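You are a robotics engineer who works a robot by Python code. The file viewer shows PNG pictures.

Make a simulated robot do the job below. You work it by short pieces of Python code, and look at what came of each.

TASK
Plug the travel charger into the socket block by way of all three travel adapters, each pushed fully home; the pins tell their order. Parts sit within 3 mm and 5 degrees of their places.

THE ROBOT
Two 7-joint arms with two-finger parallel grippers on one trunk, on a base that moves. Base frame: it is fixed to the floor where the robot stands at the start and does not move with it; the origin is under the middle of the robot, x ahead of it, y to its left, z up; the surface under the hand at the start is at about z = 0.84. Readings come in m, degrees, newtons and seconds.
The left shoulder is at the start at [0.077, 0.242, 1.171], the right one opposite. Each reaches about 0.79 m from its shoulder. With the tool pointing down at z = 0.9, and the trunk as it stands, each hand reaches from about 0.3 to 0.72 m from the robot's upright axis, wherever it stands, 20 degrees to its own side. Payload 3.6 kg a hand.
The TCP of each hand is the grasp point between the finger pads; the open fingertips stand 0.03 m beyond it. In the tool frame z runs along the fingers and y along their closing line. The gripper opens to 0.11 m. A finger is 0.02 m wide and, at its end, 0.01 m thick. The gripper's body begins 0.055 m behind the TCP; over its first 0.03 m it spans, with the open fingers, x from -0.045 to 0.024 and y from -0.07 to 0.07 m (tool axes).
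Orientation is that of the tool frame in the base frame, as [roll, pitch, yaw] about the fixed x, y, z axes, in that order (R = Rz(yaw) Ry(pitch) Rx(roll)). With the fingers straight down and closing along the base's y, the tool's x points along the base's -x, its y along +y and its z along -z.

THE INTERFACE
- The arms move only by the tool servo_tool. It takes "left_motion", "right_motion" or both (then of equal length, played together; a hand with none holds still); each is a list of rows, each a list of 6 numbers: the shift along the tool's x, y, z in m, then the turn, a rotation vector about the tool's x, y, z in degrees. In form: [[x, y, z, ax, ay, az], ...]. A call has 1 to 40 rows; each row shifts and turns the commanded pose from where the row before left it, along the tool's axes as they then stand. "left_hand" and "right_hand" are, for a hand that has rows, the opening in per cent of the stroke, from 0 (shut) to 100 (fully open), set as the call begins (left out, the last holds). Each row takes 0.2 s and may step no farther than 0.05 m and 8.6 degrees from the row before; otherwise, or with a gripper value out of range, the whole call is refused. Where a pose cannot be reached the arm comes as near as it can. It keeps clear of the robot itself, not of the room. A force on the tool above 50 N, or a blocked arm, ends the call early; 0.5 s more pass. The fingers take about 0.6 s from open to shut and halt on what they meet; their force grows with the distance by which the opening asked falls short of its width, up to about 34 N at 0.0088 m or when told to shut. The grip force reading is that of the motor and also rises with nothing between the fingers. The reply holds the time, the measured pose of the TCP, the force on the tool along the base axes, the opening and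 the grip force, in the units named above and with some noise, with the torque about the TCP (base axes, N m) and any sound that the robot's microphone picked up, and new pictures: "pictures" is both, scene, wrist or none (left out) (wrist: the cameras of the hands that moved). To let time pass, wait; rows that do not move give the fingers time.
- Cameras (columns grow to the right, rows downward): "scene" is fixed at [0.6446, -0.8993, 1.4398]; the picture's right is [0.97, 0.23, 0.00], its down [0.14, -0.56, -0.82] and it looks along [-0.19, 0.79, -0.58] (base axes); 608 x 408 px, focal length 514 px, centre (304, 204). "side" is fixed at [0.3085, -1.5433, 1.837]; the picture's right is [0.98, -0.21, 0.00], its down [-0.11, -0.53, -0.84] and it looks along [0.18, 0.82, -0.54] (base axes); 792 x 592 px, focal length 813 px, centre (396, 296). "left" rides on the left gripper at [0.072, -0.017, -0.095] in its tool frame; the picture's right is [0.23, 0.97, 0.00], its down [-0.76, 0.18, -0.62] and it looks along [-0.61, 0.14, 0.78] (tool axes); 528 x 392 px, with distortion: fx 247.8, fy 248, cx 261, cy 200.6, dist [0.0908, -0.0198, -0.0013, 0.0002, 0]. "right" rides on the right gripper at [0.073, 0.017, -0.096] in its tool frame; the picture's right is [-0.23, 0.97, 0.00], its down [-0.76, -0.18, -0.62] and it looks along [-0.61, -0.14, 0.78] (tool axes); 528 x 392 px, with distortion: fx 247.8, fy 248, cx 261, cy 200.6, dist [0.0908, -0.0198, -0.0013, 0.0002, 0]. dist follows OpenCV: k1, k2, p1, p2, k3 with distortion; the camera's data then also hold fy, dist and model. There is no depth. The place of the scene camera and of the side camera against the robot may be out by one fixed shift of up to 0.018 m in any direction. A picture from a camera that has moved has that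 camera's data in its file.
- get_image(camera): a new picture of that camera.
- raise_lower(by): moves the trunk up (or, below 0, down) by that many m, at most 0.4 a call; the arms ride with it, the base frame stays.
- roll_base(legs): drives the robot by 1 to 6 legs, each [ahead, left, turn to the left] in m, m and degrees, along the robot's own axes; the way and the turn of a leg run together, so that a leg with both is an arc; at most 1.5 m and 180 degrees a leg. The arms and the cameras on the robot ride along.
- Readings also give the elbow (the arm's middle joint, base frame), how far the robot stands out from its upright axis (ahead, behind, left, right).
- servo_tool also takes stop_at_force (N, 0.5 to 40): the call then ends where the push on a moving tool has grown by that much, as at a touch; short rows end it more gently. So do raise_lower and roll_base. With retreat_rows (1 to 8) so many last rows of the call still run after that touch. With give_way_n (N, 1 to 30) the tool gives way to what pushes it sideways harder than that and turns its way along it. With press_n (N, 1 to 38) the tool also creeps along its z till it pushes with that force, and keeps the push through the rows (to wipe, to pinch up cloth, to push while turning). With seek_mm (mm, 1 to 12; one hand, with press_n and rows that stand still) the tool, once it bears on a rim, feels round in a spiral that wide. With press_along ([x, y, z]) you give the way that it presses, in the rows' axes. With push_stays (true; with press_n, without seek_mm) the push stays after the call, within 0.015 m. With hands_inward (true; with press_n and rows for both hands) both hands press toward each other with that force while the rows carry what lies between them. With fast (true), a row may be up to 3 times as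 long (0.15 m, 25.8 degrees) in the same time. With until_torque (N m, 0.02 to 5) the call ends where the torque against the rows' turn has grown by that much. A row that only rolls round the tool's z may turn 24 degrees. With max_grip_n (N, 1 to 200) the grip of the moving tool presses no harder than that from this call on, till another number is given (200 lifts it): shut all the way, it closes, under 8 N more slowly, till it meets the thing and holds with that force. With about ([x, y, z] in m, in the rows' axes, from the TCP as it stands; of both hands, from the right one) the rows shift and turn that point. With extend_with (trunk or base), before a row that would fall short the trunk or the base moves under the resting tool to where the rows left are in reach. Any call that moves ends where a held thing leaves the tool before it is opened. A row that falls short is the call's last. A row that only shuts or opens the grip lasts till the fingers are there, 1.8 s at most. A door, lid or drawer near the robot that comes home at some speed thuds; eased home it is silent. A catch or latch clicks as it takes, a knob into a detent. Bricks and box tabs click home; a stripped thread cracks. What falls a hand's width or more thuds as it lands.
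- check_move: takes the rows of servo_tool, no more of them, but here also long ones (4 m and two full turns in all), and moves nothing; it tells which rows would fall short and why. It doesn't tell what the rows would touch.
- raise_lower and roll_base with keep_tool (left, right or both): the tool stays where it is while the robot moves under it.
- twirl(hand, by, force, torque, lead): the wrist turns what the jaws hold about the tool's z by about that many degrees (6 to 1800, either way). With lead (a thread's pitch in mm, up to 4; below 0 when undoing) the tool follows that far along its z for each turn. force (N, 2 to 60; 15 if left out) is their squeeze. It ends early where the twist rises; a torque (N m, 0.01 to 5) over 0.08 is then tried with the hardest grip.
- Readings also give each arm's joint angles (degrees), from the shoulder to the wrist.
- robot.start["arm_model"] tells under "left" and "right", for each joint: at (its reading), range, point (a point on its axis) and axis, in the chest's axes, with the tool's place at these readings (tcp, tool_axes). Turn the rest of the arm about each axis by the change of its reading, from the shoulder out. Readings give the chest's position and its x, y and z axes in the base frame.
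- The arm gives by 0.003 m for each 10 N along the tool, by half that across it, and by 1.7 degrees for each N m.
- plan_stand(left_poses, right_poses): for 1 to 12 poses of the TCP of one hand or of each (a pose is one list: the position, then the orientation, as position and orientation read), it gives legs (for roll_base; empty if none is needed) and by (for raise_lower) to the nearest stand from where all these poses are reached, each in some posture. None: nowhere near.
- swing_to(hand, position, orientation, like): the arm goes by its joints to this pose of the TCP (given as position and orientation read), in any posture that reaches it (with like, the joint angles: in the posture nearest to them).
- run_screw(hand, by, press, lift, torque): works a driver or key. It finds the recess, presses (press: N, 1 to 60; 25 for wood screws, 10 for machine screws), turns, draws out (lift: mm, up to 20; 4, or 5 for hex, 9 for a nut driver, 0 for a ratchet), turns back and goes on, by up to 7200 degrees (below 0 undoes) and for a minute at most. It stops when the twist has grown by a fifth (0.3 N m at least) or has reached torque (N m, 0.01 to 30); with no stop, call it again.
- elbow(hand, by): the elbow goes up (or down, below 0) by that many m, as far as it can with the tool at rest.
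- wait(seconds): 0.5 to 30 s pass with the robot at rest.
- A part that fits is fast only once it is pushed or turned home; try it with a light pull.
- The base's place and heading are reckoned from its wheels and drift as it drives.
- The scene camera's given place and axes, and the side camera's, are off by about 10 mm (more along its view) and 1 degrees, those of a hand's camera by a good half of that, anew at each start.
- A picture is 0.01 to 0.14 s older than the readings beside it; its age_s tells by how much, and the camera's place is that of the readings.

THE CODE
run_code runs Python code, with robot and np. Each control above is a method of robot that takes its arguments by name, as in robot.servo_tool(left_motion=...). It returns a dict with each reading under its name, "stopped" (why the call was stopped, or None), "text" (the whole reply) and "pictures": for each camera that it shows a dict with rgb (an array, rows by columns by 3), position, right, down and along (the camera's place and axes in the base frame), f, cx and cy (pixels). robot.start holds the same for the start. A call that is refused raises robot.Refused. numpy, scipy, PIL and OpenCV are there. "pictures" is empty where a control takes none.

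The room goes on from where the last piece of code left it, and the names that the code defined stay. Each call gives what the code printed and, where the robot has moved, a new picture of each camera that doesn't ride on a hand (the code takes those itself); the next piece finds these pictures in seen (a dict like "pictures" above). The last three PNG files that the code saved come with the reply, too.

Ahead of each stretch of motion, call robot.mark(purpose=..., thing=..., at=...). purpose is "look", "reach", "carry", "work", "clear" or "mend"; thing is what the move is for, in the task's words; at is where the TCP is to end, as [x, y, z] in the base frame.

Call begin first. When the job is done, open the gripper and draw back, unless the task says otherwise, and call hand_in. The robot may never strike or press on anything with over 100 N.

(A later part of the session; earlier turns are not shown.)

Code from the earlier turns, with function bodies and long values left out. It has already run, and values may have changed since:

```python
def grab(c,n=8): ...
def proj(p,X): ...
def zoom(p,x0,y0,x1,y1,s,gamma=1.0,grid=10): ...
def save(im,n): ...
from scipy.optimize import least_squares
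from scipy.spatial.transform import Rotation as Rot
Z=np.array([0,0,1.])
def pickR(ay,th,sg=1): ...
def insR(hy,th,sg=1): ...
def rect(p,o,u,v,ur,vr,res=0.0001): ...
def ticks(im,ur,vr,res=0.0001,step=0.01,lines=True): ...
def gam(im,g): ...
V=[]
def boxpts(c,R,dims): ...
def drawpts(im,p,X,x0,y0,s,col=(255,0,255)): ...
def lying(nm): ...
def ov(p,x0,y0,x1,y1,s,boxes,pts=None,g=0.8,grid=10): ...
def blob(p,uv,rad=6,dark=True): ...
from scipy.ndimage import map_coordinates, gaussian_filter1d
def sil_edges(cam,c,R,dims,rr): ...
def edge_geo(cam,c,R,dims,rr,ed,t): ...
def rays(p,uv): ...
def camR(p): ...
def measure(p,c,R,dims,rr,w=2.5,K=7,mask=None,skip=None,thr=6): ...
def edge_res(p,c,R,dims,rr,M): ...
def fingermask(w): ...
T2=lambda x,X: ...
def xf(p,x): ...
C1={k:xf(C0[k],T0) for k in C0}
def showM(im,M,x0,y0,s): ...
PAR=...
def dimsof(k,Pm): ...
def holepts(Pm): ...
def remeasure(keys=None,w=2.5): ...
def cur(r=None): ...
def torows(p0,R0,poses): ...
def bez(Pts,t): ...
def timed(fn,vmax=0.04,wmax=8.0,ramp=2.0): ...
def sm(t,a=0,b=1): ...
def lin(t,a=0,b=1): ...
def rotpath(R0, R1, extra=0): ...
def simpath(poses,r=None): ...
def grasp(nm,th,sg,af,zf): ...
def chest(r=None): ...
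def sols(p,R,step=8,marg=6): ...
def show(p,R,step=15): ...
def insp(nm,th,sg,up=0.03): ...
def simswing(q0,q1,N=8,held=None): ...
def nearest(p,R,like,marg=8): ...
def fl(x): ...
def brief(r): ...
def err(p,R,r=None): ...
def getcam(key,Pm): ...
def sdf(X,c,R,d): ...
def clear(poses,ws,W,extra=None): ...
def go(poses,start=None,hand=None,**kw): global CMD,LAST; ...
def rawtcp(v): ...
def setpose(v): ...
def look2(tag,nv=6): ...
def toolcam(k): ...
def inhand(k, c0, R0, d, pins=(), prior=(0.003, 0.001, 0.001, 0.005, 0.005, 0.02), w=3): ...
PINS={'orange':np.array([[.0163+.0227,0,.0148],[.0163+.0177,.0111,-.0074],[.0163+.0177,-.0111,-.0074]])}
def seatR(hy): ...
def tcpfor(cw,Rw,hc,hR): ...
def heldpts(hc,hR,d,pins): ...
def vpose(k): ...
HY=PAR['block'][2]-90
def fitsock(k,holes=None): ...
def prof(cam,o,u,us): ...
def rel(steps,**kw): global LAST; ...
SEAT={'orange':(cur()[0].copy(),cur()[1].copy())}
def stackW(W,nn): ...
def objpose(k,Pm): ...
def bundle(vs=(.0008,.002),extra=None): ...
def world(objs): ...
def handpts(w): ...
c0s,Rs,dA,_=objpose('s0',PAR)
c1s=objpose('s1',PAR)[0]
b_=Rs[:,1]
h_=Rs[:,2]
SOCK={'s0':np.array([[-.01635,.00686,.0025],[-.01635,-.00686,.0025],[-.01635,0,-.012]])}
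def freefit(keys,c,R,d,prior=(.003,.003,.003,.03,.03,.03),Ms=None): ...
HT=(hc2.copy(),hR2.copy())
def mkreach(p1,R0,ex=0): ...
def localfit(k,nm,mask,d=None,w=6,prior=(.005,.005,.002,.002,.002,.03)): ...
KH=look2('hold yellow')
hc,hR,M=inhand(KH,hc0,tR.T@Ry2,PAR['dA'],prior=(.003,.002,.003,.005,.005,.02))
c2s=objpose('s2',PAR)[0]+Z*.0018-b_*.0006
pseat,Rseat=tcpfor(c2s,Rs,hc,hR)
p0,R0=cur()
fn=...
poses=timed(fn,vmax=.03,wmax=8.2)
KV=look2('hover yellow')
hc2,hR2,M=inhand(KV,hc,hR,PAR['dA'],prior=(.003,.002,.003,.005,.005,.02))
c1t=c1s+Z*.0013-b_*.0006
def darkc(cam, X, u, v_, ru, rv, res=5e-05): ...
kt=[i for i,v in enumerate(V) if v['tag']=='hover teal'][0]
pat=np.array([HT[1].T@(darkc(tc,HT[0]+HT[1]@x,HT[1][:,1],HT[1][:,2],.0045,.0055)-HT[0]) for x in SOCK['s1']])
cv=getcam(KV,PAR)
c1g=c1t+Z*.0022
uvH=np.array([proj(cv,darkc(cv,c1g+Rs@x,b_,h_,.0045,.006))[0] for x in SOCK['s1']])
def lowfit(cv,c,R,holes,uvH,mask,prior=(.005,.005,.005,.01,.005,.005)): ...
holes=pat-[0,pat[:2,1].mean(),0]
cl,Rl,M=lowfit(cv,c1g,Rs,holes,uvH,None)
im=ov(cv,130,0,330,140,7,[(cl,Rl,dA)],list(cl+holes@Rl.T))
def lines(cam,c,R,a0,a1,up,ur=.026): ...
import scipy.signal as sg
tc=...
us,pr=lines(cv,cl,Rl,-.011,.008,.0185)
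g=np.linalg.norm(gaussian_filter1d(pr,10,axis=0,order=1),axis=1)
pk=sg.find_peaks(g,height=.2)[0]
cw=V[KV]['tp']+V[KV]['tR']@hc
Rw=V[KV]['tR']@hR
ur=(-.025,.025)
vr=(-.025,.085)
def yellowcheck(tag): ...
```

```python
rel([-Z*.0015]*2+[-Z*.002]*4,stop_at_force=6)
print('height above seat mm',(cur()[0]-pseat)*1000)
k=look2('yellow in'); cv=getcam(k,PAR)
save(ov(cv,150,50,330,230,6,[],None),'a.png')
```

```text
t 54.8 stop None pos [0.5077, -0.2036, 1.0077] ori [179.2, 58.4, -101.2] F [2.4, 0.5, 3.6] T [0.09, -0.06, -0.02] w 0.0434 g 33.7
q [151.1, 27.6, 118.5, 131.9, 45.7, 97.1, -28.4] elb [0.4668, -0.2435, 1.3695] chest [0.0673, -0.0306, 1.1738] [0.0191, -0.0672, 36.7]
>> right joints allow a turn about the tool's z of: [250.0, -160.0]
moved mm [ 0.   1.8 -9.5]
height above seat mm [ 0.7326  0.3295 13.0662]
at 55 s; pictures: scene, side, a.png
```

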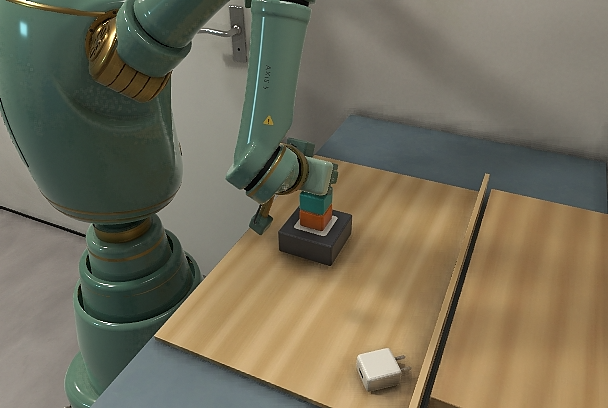

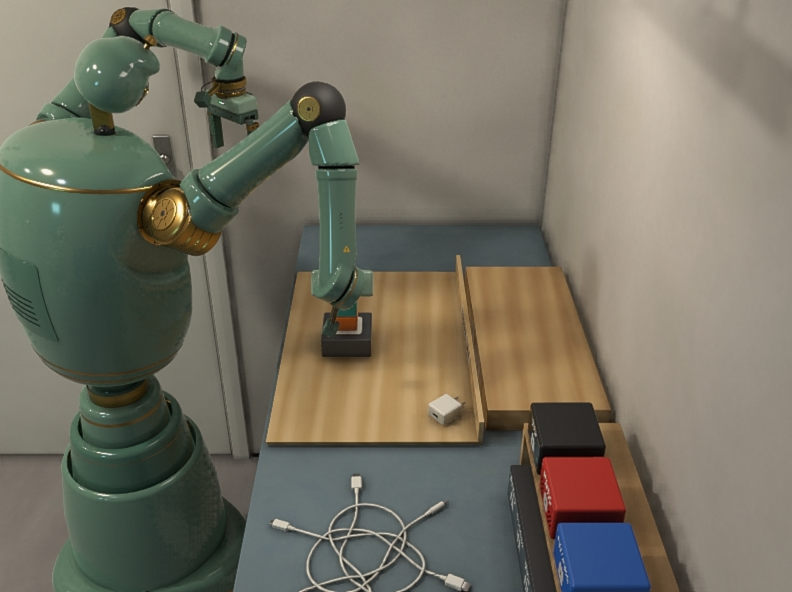

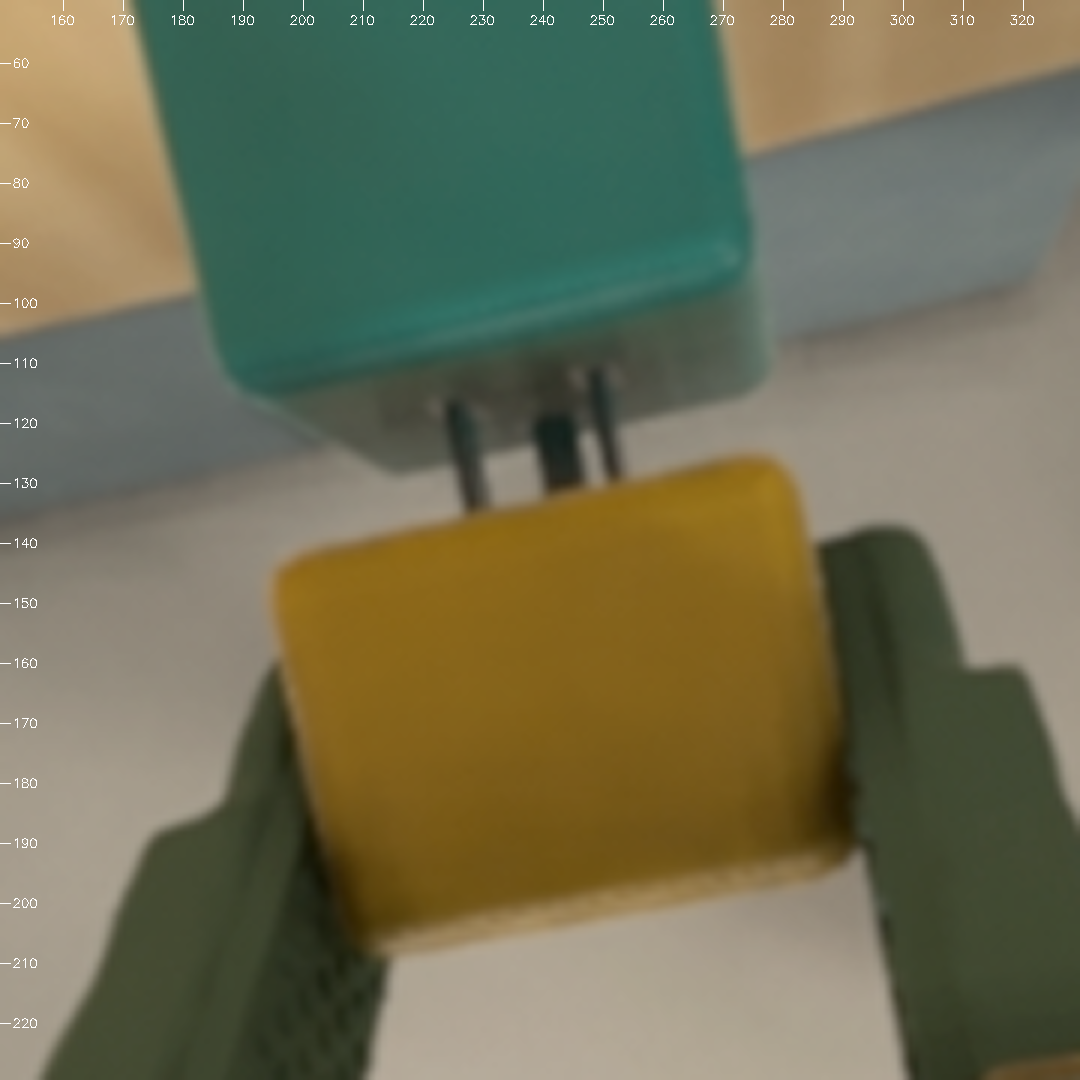

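```python
rel([-Z*.003]*3+[-Z*.0015]*7,stop_at_force=18)
print('height above seat mm',(cur()[0]-pseat)*1000)
k=look2('yellow home'); cv=getcam(k,PAR)
save(ov(cv,150,50,330,230,6,[],None),'a.png')
```

```text
t 57.2 stop stopped in row 10 (right hand): the force on the tool changed by as much as was asked; the commanded pose now lies on the row's line, as far along as the tool got pos [0.5071, -0.2049, 0.9951] ori [179.4, 58.5, -101.3] F [-0.6, 0.2, 3.1] T [0.02, -0.01, 0.01] w 0.0434 g 33.9
q [149.5, 29.4, 120.0, 131.3, 47.1, 96.3, -29.7] elb [0.4755, -0.2457, 1.3562] chest [0.0674, -0.0299, 1.1733] [0.0191, -0.0672, 36.7]
>> right joints allow a turn about the tool's z of: [250.0, -160.0]
>> heard: snap
>> stopped in row 10 (right hand): the force on the tool changed by as much as was asked; the commanded pose now lies on the row's line, as far along as the tool got
moved mm [ -0.6  -1.3 -12.6]
height above seat mm [ 0.1326 -0.9705  0.4662]
at 57 s; pictures: scene, side, a.png
```

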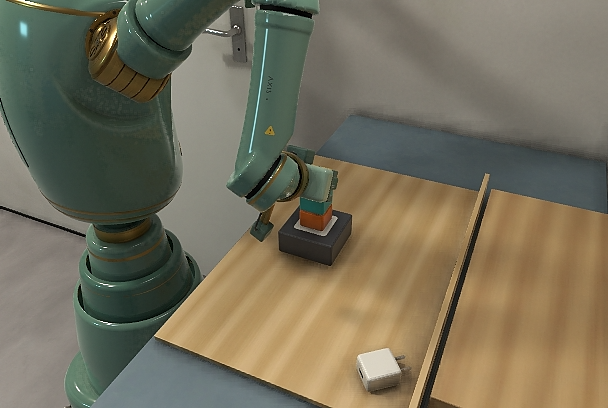

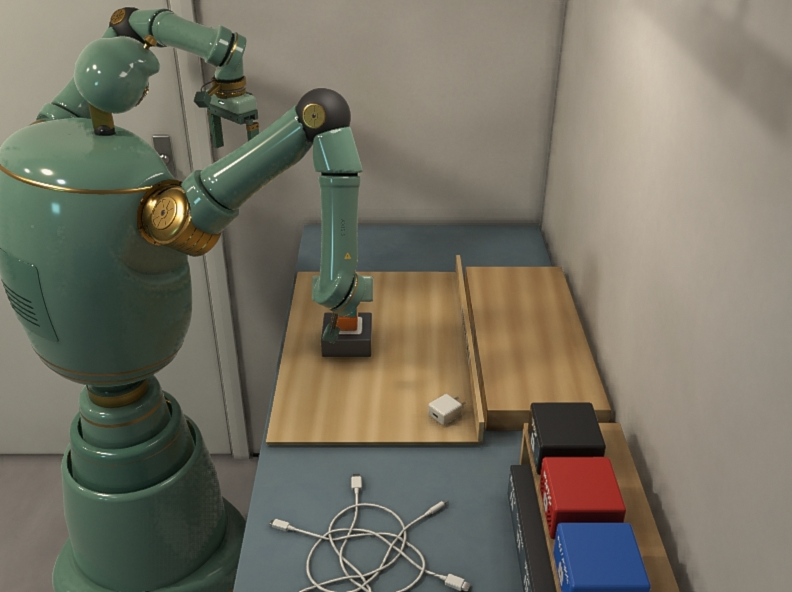

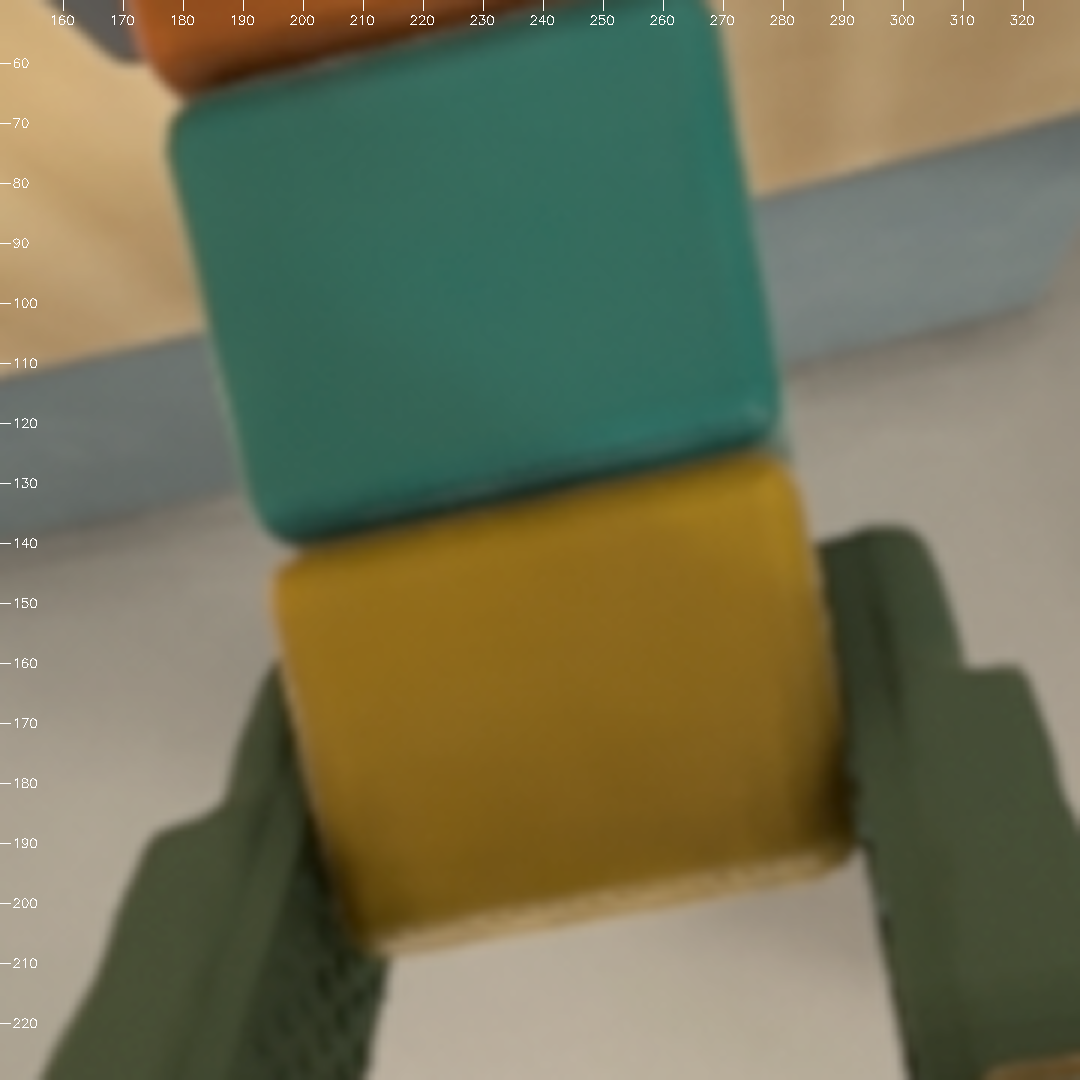

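```python
SEAT['yellow']=(cur()[0].copy(),cur()[1].copy()); cY=cur()[0]+cur()[1]@hc; print('yellow centre by hand',cY,Rs.T@(cY-objpose('s2',PAR)[0])*1000)
THC=25
pg,Rg=grasp('charger',THC,-1,0.005,-0.005); pre=pg-0.05*Rg[:,2]
p0,R0=cur(); back=Z*.012-R0[:,2]*.042; p1=p0+back
def mkreach(p1,R0,ex=0):
    rp,ro=rotpath(R0,Rg,ex)
    def fn(t):
        R=rp(lin(t,0,.9),lin(t,0.03,.9)); tip0=p1+.03*R0[:,2]; tip1=pre+.03*Rg[:,2]
        return bez([tip0,tip0-R0[:,2]*.04,tip1-Rg[:,2]*.06,tip1],t)-.03*R[:,2],R
    return fn
print(rotpath(R0,Rg)[1])
fn=mkreach(p1,R0); poses=[(p0+back*f,R0) for f in(.5,1)]+timed(fn,vmax=.035,wmax=8.2); rows=torows(p0,R0,poses); print(len(rows))
W=world(['block','charger','s0','s1','s2']); clear([fn(t) for t in np.linspace(0,1,80)],.064,W); simpath(poses); ck=robot.check_move(right_motion=rows)['text']; print(ck)
clear([(pg,Rg)],.064,W)
R=insR(HY,THC,-1); show(cY+Z*.07-.02*R[:,2],R)
```

```text
yellow centre by hand [ 0.5103 -0.1914  0.9834] [-2.394  -0.2361  0.8238]
39.23160034628215
13
{('fing', 'charger'): (26.0, 79), ('fing', 's2'): (15.4, 0), ('fing', 'rail'): (34.6, 79)}
2 [147.  25. 108. 130.  35. 112. -36.] 0.0 [ 0.47 -0.22  1.37]
5 [136.  24.  99. 123.  39. 117. -23.] 0.0 [ 0.5  -0.2   1.33]
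8 [123.  31.  98. 109.  52. 115.  -4.] 0.0 [ 0.52 -0.22  1.27]
11 [106.  32. 102.  98.  74. 107.  20.] 0.0 [ 0.54 -0.22  1.19]
12 [105.  32. 103.  97.  75. 105.  21.] 0.0 [ 0.54 -0.22  1.19]
every row is in reach
{('fing', 'charger'): (10.7, 0), ('fing', 'board'): (4.4, 0), ('fing', 'rail'): (16.4, 0), ('fing', 'deck'): (31.4, 0)}
   [134.  17. 108. 132.  17. 148. 119.] [ 0.49 -0.16  1.33] n=0.51
   [148.  21. 111. 132.  31. 123. 140.] [ 0.47 -0.21  1.37] n=0.49
   [161.  26. 113. 132.  36. 104. 155.] [ 0.43 -0.26  1.4 ] n=0.47
   [  25.  139.  -71.  132.   27.   59. -163.] [ 0.32 -0.42  1.38] n=0.39
   [  42.  135.  -75.  132.   13.   49. -144.] [ 0.29 -0.47  1.34] n=0.37
   [  61.  133.  -81.  132.   -7.   45. -122.] [ 0.26 -0.5   1.29] n=0.35
   [  81.  131.  -89.  132.  -30.   47. -100.] [ 0.24 -0.52  1.23] n=0.33
   [101. 132. -97. 132. -50.  54. -84.] [ 0.23 -0.53  1.16] n=0.32
   [ 120.  134. -103.  132.  -67.   66.  -75.] [ 0.23 -0.52  1.1 ] n=0.32
   [ 137.  138. -108.  132.  -82.   80.  -70.] [ 0.23 -0.49  1.03] n=0.32
   [-43.  42.  72. 132. -82.  80. -70.] [ 0.23 -0.49  1.03] n=0.32
   [-27.  37.  68. 132. -95.  96. -70.] [ 0.25 -0.46  0.98] n=0.33
   [ -12.   32.   67.  132. -109.  114.  -73.] [ 0.28 -0.41  0.93] n=0.35
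at 57 s; pictures: scene, side
```

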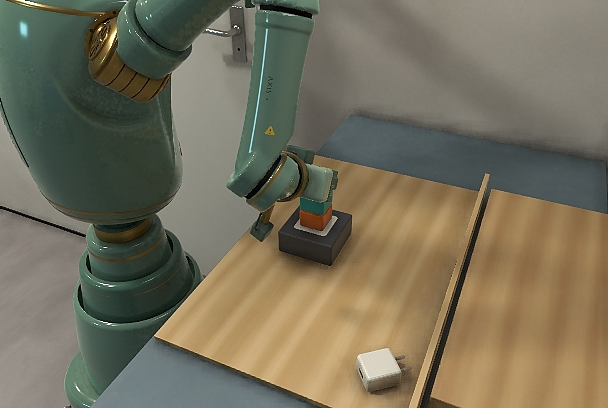

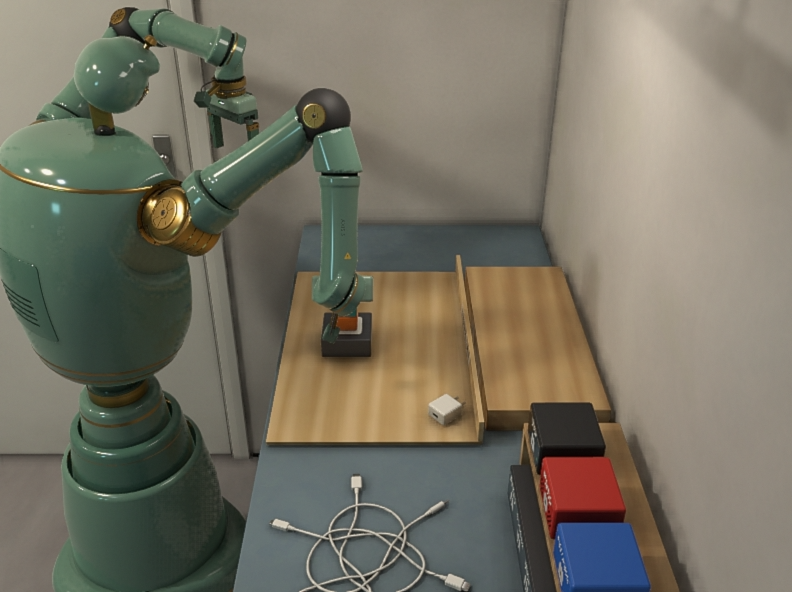

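```python
robot.mark(purpose='clear',thing='yellow travel adapter',at=fl(p1))
go([(p0+back*f,R0) for f in(0,.15,.55,1)],hand=58)
KC2=look2('clear yellow')
p1,R1=cur(); fn=mkreach(p1,R1); poses=timed(fn,vmax=.035,wmax=8); rows=torows(p1,R1,poses); ck=robot.check_move(right_motion=rows)['text']; print(ck)
if 'every row' in ck:
    robot.mark(purpose='reach',thing='travel charger',at=fl(pg))
    go(poses)
    KG=look2('pre charger'); cv=getcam(KG,PAR)
    cc,Rc,M=localfit(KG,'charger',fingermask(.064),prior=(.005,.005,.0015,.002,.002,.03)); dC=PAR['dC'][:3]
    im=ov(cv,150,40,350,220,6,[(cc,Rc,dC)]); showM(im,M,150,40,6); save(im,'a.png')
    S3={c:grab(c) for c in('scene','side')}
    for c in('scene','side'): C1[c+'4']=dict(C1[c],avg=S3[c]['avg'],rgb=S3[c]['rgb'])
    save(np.hstack([zoom(S3['scene'],275,155,360,265,8,0.8),zoom(S3['side'],305,260,390,370,8,0.8)]),'b.png')
```

```text
t 58.7 stop None pos [0.4999, -0.2403, 1.0283] ori [179.4, 58.4, -101.0] F [-0.5, 0.6, -0.4] T [0.05, 0.06, 0.03] w 0.0644 g 0.1
q [154.6, 28.1, 109.8, 129.7, 36.1, 102.8, -29.2] elb [0.4577, -0.257, 1.3795] chest [0.0678, -0.0299, 1.1723] [0.0191, -0.0672, 36.7]
>> right joints allow a turn about the tool's z of: [250.0, -150.0]
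pose err mm [-0.6 -0.2 -0.7] deg [-0.1   0.02  0.3 ]
every row is in reach
t 61.3 stop None pos [0.6292, -0.4547, 0.9348] ori [179.8, 24.9, -150.4] F [0.1, 0.4, 0.1] T [-0.02, -0.06, -0.02] w 0.0644 g 0.0
q [110.8, 33.4, 104.4, 97.8, 73.4, 99.2, 22.7] elb [0.5389, -0.2224, 1.2153] chest [0.0678, -0.0301, 1.172] [0.0191, -0.0672, 36.7]
>> right joints allow a turn about the tool's z of: [160.0, -220.0]
pose err mm [ 1.1 -0.1  1.2] deg [ 0.11  0.18 -0.12]
charger offset (a,b,up) mm [-0.8  -2.14  0.47] deg [-0.    0.   -0.39]
at 61 s; pictures: scene, side, a.png, b.png
```

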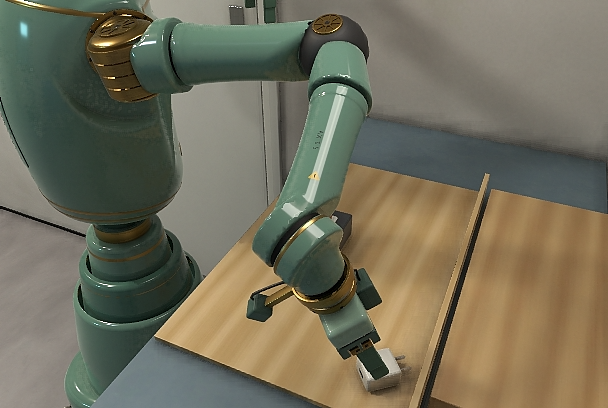

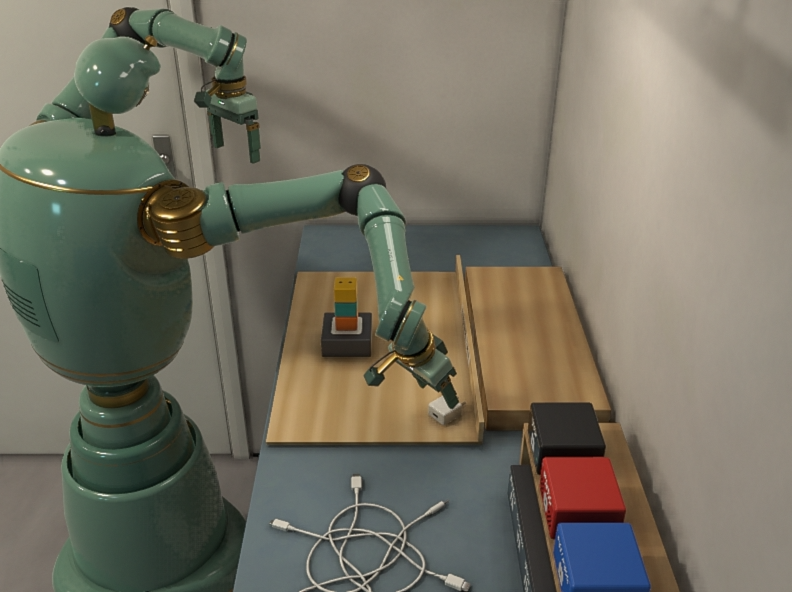

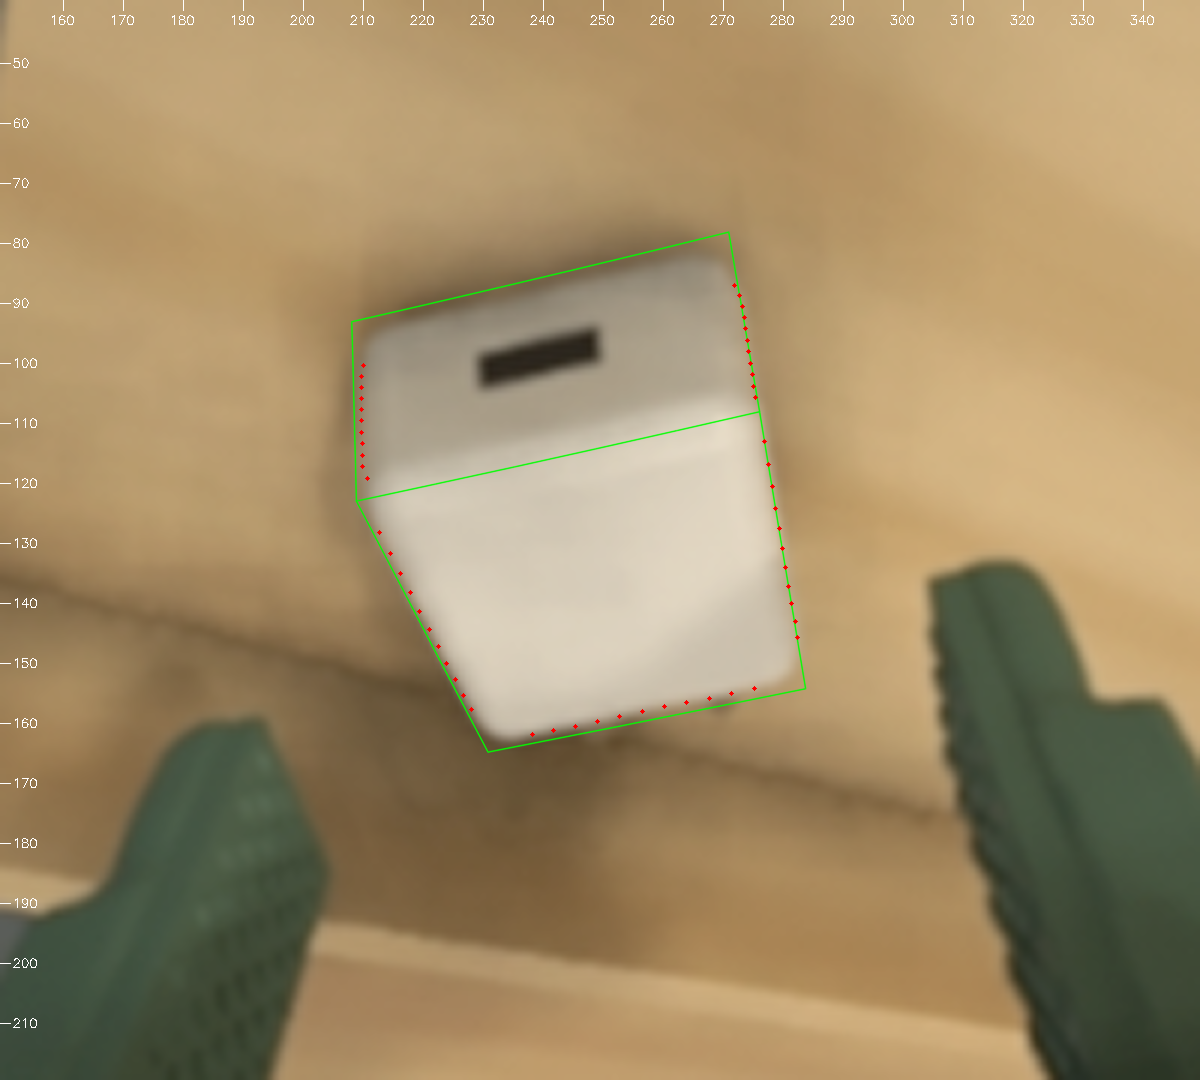

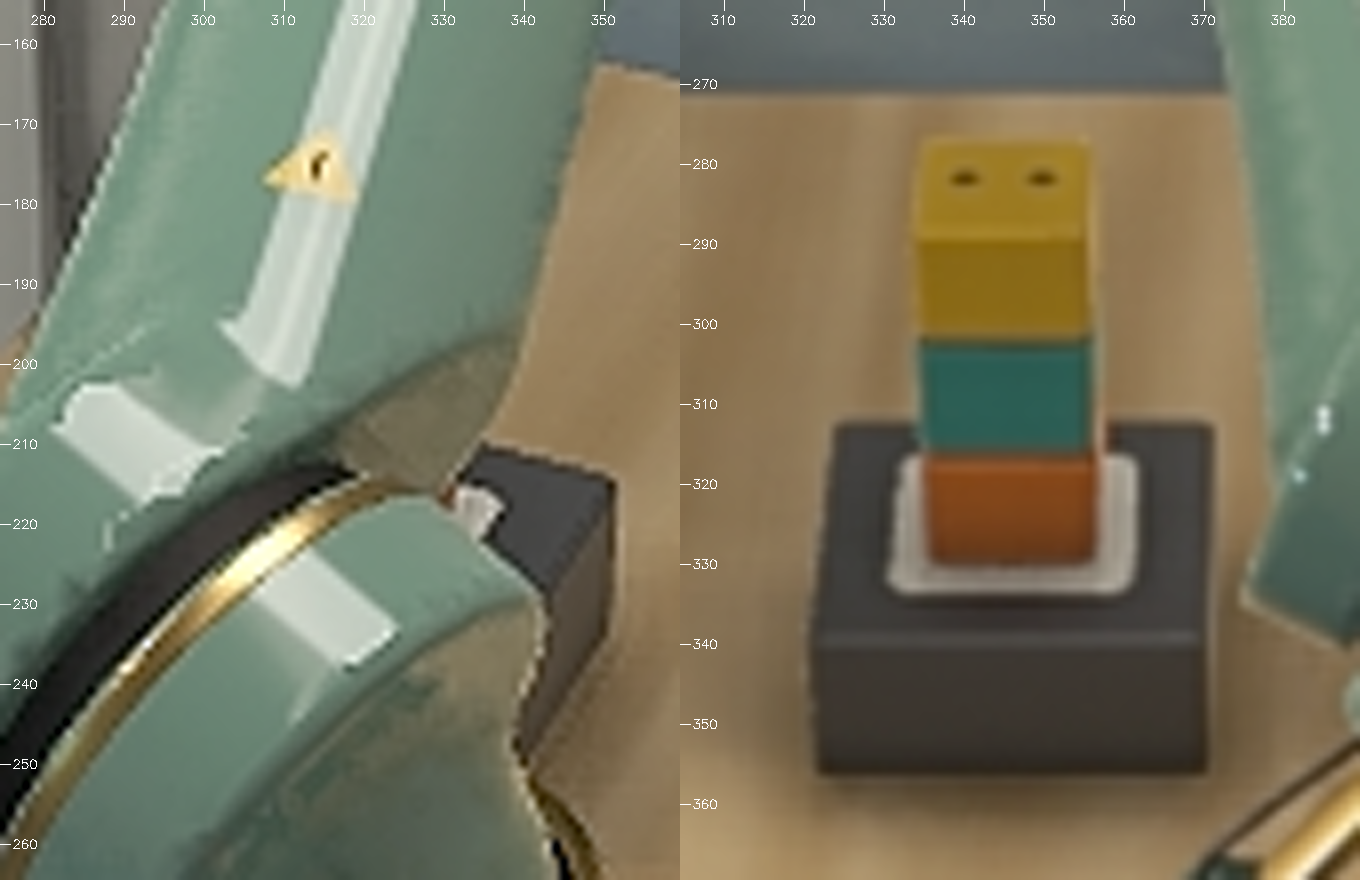

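```python
yaw=np.degrees(np.arctan2(Rc[1,0],Rc[0,0])); Rg=pickR(yaw,THC,-1); pg=cc+.005*Rc[:,0]-.005*Z-.0295*Rg[:,2]
tp,tR=vpose(KG); rp,ro=rotpath(tR,Rg)
poses=timed(lambda t:(bez([tp,pg-.028*Rg[:,2],pg],t),rp(lin(t,0,.5))),vmax=.012,wmax=4)
go(poses,start=(tp,tR))
KG2=look2('at charger')
cc2,Rc2,M=localfit(KG2,'charger',fingermask(.2),prior=(.005,.005,.0015,.002,.002,.03)); tp,tR=vpose(KG2); print('tip rel part',Rc2.T@(tp+.029*tR[:,2]-cc2)*1000)
im=ov(getcam(KG2,PAR),150,70,350,250,6,[(cc2,Rc2,dC)]); showM(im,M,150,70,6); save(im,'b.png')
```

```text
t 63.1 stop None pos [0.6478, -0.4464, 0.888] ori [-179.6, 24.8, -150.2] F [-0.5, -0.3, 0.6] T [-0.02, 0.01, -0.02] w 0.0644 g 0.0
q [103.4, 33.4, 111.5, 93.1, 81.5, 94.5, 26.4] elb [0.5439, -0.221, 1.1755] chest [0.0678, -0.0301, 1.172] [0.0191, -0.0672, 36.7]
>> right joints allow a turn about the tool's z of: [140.0, -200.0]
pose err mm [ 0.8 -0.2 -0.3] deg [-0.41 -0.01  0.22]
charger offset (a,b,up) mm [-0.7  -2.9   0.52] deg [ 0.   -0.01 -0.47]
tip rel part [ 5.4256 -0.5    -4.8741]
at 63 s; pictures: scene, side, b.png
```

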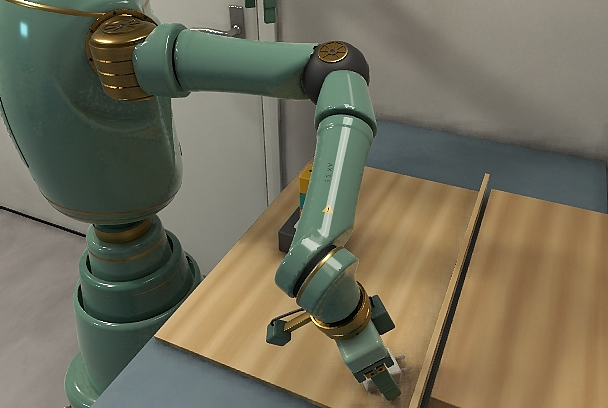

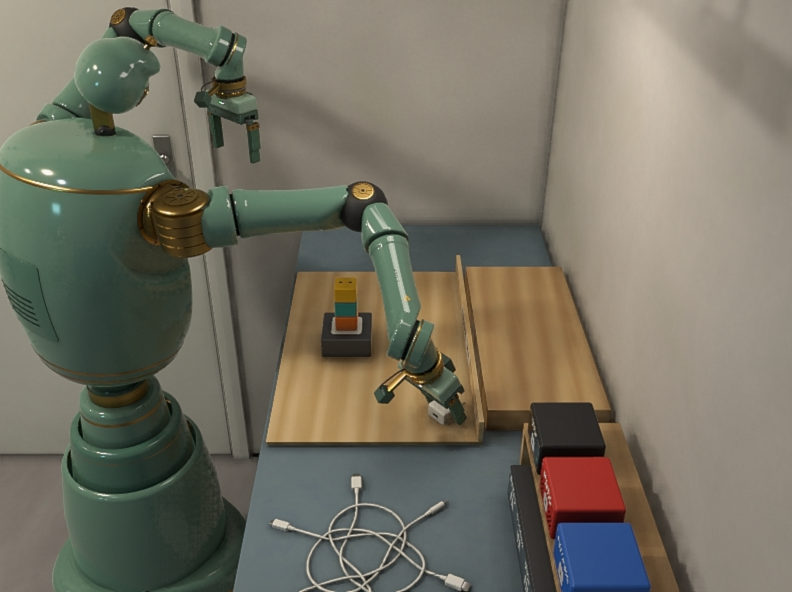

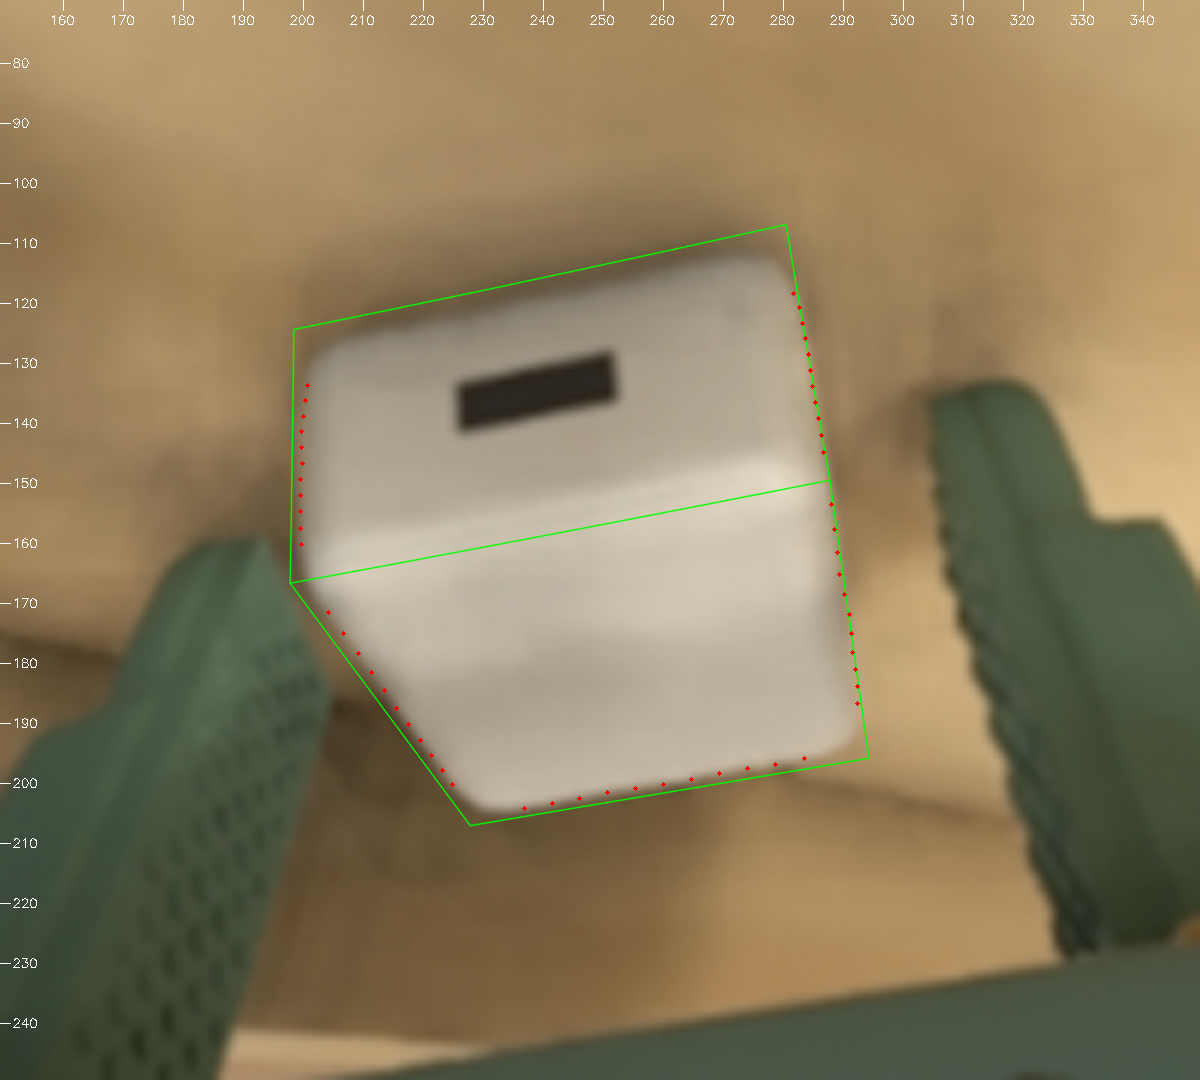

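```python
LAST=robot.servo_tool(right_motion=[[0,0,0,0,0,0]],right_hand=0); brief(LAST)
KH=look2('hold charger'); tp,tR=vpose(KH); hc0=tR.T@(cc2-tp); hc0[1]=0
dCf=np.r_[dC,.0033]
hc,hR,M=inhand(KH,hc0,tR.T@Rc2,dCf,prior=(.003,.002,.002,.01,.005,.02)); print(hc,'tip rel part',hR.T@([0,0,.029]-hc)*1000)
PINS['charger']=np.array([[dC[0]/2+.019,.0095,0],[dC[0]/2+.019,-.0095,0]])
im=ov(toolcam(KH),150,80,350,250,6,[(hc,hR,dC)],list(hc+PINS['charger']@hR.T)+[hc-hR[:,0]*dC[0]/2]); showM(im,M,150,80,6); save(im,'a.png')
c,R,d,_=objpose('charger',PAR); X=c+PINS['charger']@R.T
c_,R_,d_,_=objpose('yellow',PAR); XH=c_+np.array([[-.01635,.0095,0],[-.01635,-.0095,0]])@R_.T
save(np.hstack([ov(getcam('scene',PAR),300,300,420,400,7,[],np.r_[X,XH]),ov(getcam(0,PAR),30,20,130,120,7,[],X)]),'b.png')
c3s=cY-h_*.0008+Z*(.0166+dC[0]/2)
pseat,Rseat=tcpfor(c3s,Rs,hc,hR); ph=pseat+Z*.030
p0,R0=cur(); ca=p0+R0@hc; cb=ph+Rseat@hc
for ex in(0,1,-1):
    rp,ro=rotpath(R0,Rseat,ex)
    if abs(ro)>200: continue
    def fn(t):
        R=rp(lin(t,.12,.92),lin(t,.1,.9)); return bez([ca,ca+Z*.19,cb+Z*.035+h_*.06,cb+Z*.035,cb],t)-R@hc,R
    poses=timed(fn,vmax=.03,wmax=8.2); rows=torows(p0,R0,poses); print('ex',ex,ro,len(rows))
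    clear([fn(t) for t in np.linspace(0,1,100)],.043,world(['block','s0','s1','s2']),heldpts(hc,hR,dC,PINS['charger'])); simpath(poses); print(robot.check_move(right_motion=rows)['text'])
```

```text
t 64.1 stop None pos [0.6475, -0.4466, 0.8882] ori [-179.6, 24.8, -150.2] F [0.1, 0.2, 1.1] T [0.03, -0.03, 0.01] w 0.0429 g 33.8
q [103.4, 33.5, 111.5, 93.0, 81.4, 94.5, 26.5] elb [0.5439, -0.221, 1.1755] chest [0.0676, -0.03, 1.172] [0.0191, -0.0672, 36.7]
>> right joints allow a turn about the tool's z of: [140.0, -200.0]
inhand delta mm [-0.08  0.01  0.49] deg [-0.04  0.08 -0.09]
[0.0025 0.     0.0222] tip rel part [ 5.1266  0.0012 -5.1212]
ex 0 141.11300784501475 24
{('fing', 'board'): (4.1, 0), ('fing', 'rail'): (21.7, 0), ('fing', 'deck'): (36.7, 0), ('held', 's2'): (13.6, 99), ('held', 'board'): (0.9, 0), ('held', 'rail'): (13.7, 0), ('held', 'deck'): (28.7, 0)}
2 [110.  30. 103.  98.  74. 100.  26.] 0.0 [ 0.54 -0.21  1.21]
5 [121.  26.  96. 105.  60. 109.  40.] 0.0 [ 0.52 -0.19  1.27]
8 [131.  21.  93. 113.  47. 116.  56.] 0.0 [ 0.5  -0.18  1.31]
11 [137.  16.  92. 121.  38. 121.  73.] 0.0 [ 0.48 -0.16  1.35]
14 [141.  12.  94. 127.  32. 126.  90.] 0.0 [ 0.46 -0.15  1.37]
17 [143.  12.  98. 131.  28. 129. 107.] 0.0 [ 0.46 -0.16  1.37]
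20 [143.  15. 104. 132.  25. 133. 124.] 0.0 [ 0.47 -0.17  1.37]
23 [142.  19. 109. 131.  26. 134. 131.] 0.0 [ 0.48 -0.19  1.35]
every row is in reach
at 64 s; pictures: scene, side, a.png, b.png
```

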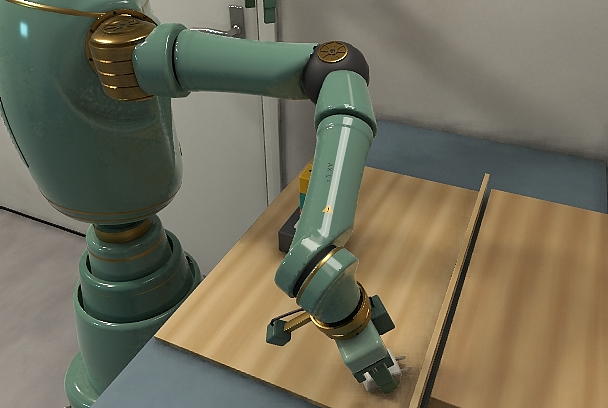

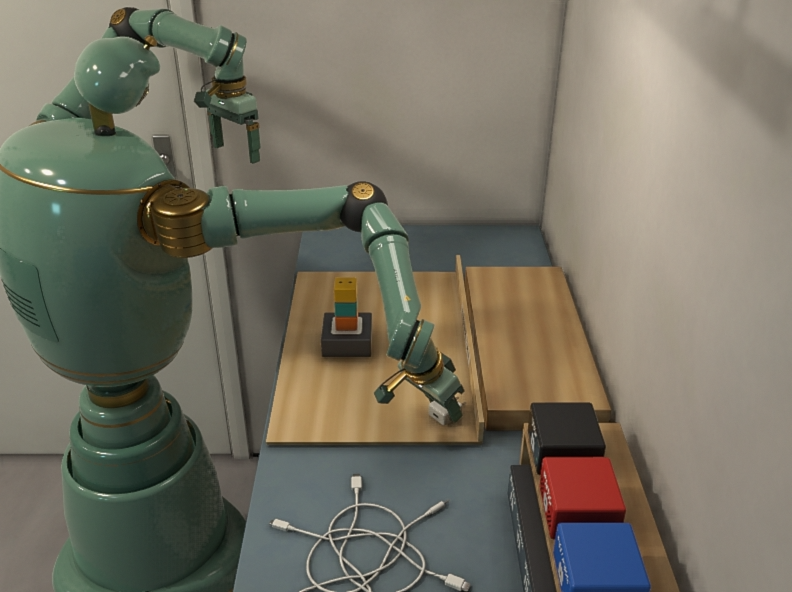

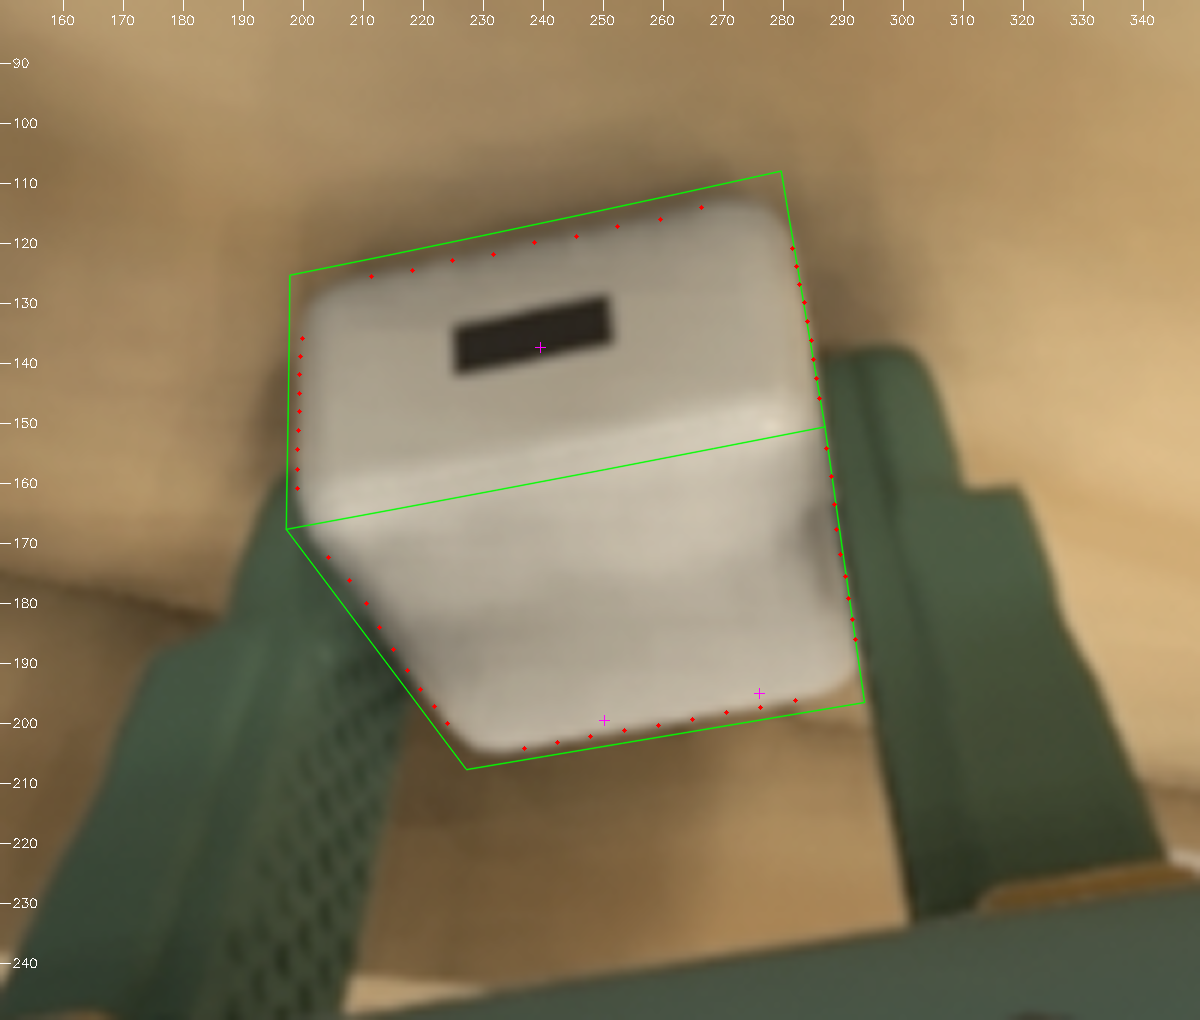

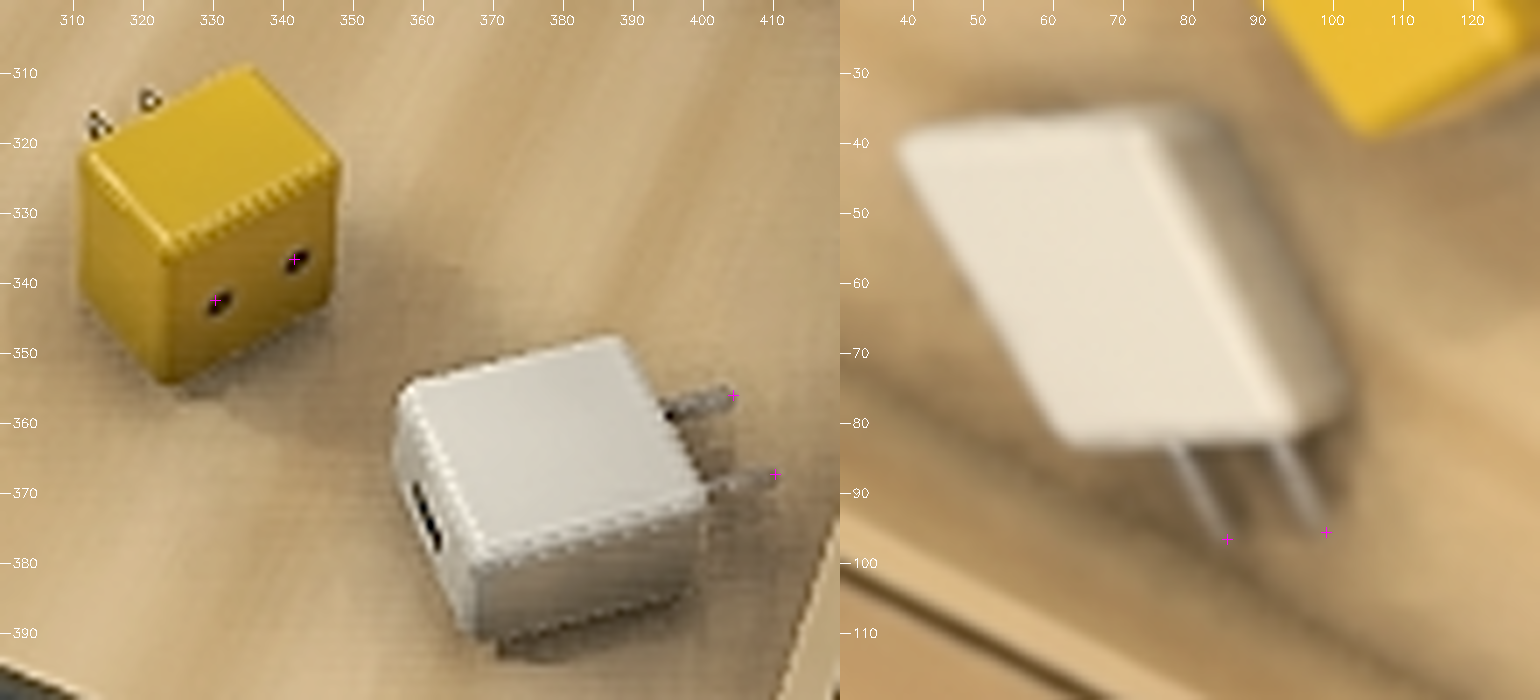

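```python
rp,ro=rotpath(R0,Rseat,0); poses=timed(fn,vmax=.03,wmax=8.2)
robot.mark(purpose='carry',thing='travel charger to the yellow adapter',at=fl(pseat))
go(poses)
KV=look2('hover charger'); cv=getcam(KV,PAR)
cw=V[KV]['tp']+V[KV]['tR']@hc;Rw=V[KV]['tR']@hR; c2t=cY-h_*.0008
HE=np.array([[-.01635,.0095,0],[-.01635,-.0095,0]])
save(ov(cv,160,90,350,260,7,[(c2t,Rs,dA),(cw,Rw,dC)],list(c2t+HE@Rs.T)),'a.png')
print('rel seat',Rs.T@(cw-c3s)*1000,np.degrees(Rot.from_matrix(Rs.T@Rw).as_rotvec()))
```

```text
t 69.3 stop None pos [0.505, -0.2117, 1.0611] ori [179.1, -65.0, 80.4] F [0.1, -0.1, -0.2] T [0.02, -0.01, 0.0] w 0.0429 g 33.8
q [136.3, 17.4, 107.8, 131.9, 19.1, 144.6, 121.0] elb [0.49, -0.1679, 1.336] chest [0.0676, -0.03, 1.1725] [0.0191, -0.0672, 36.7]
>> right joints allow a turn about the tool's z of: [70.0, -330.0]
pose err mm [-1.6 -0.3  0.8] deg [-0.14  0.02 -0.19]
rel seat [-31.2195  -1.8989   0.889 ] [ 0.1783 -0.0988  0.0309]
at 69 s; pictures: scene, side, a.png
```

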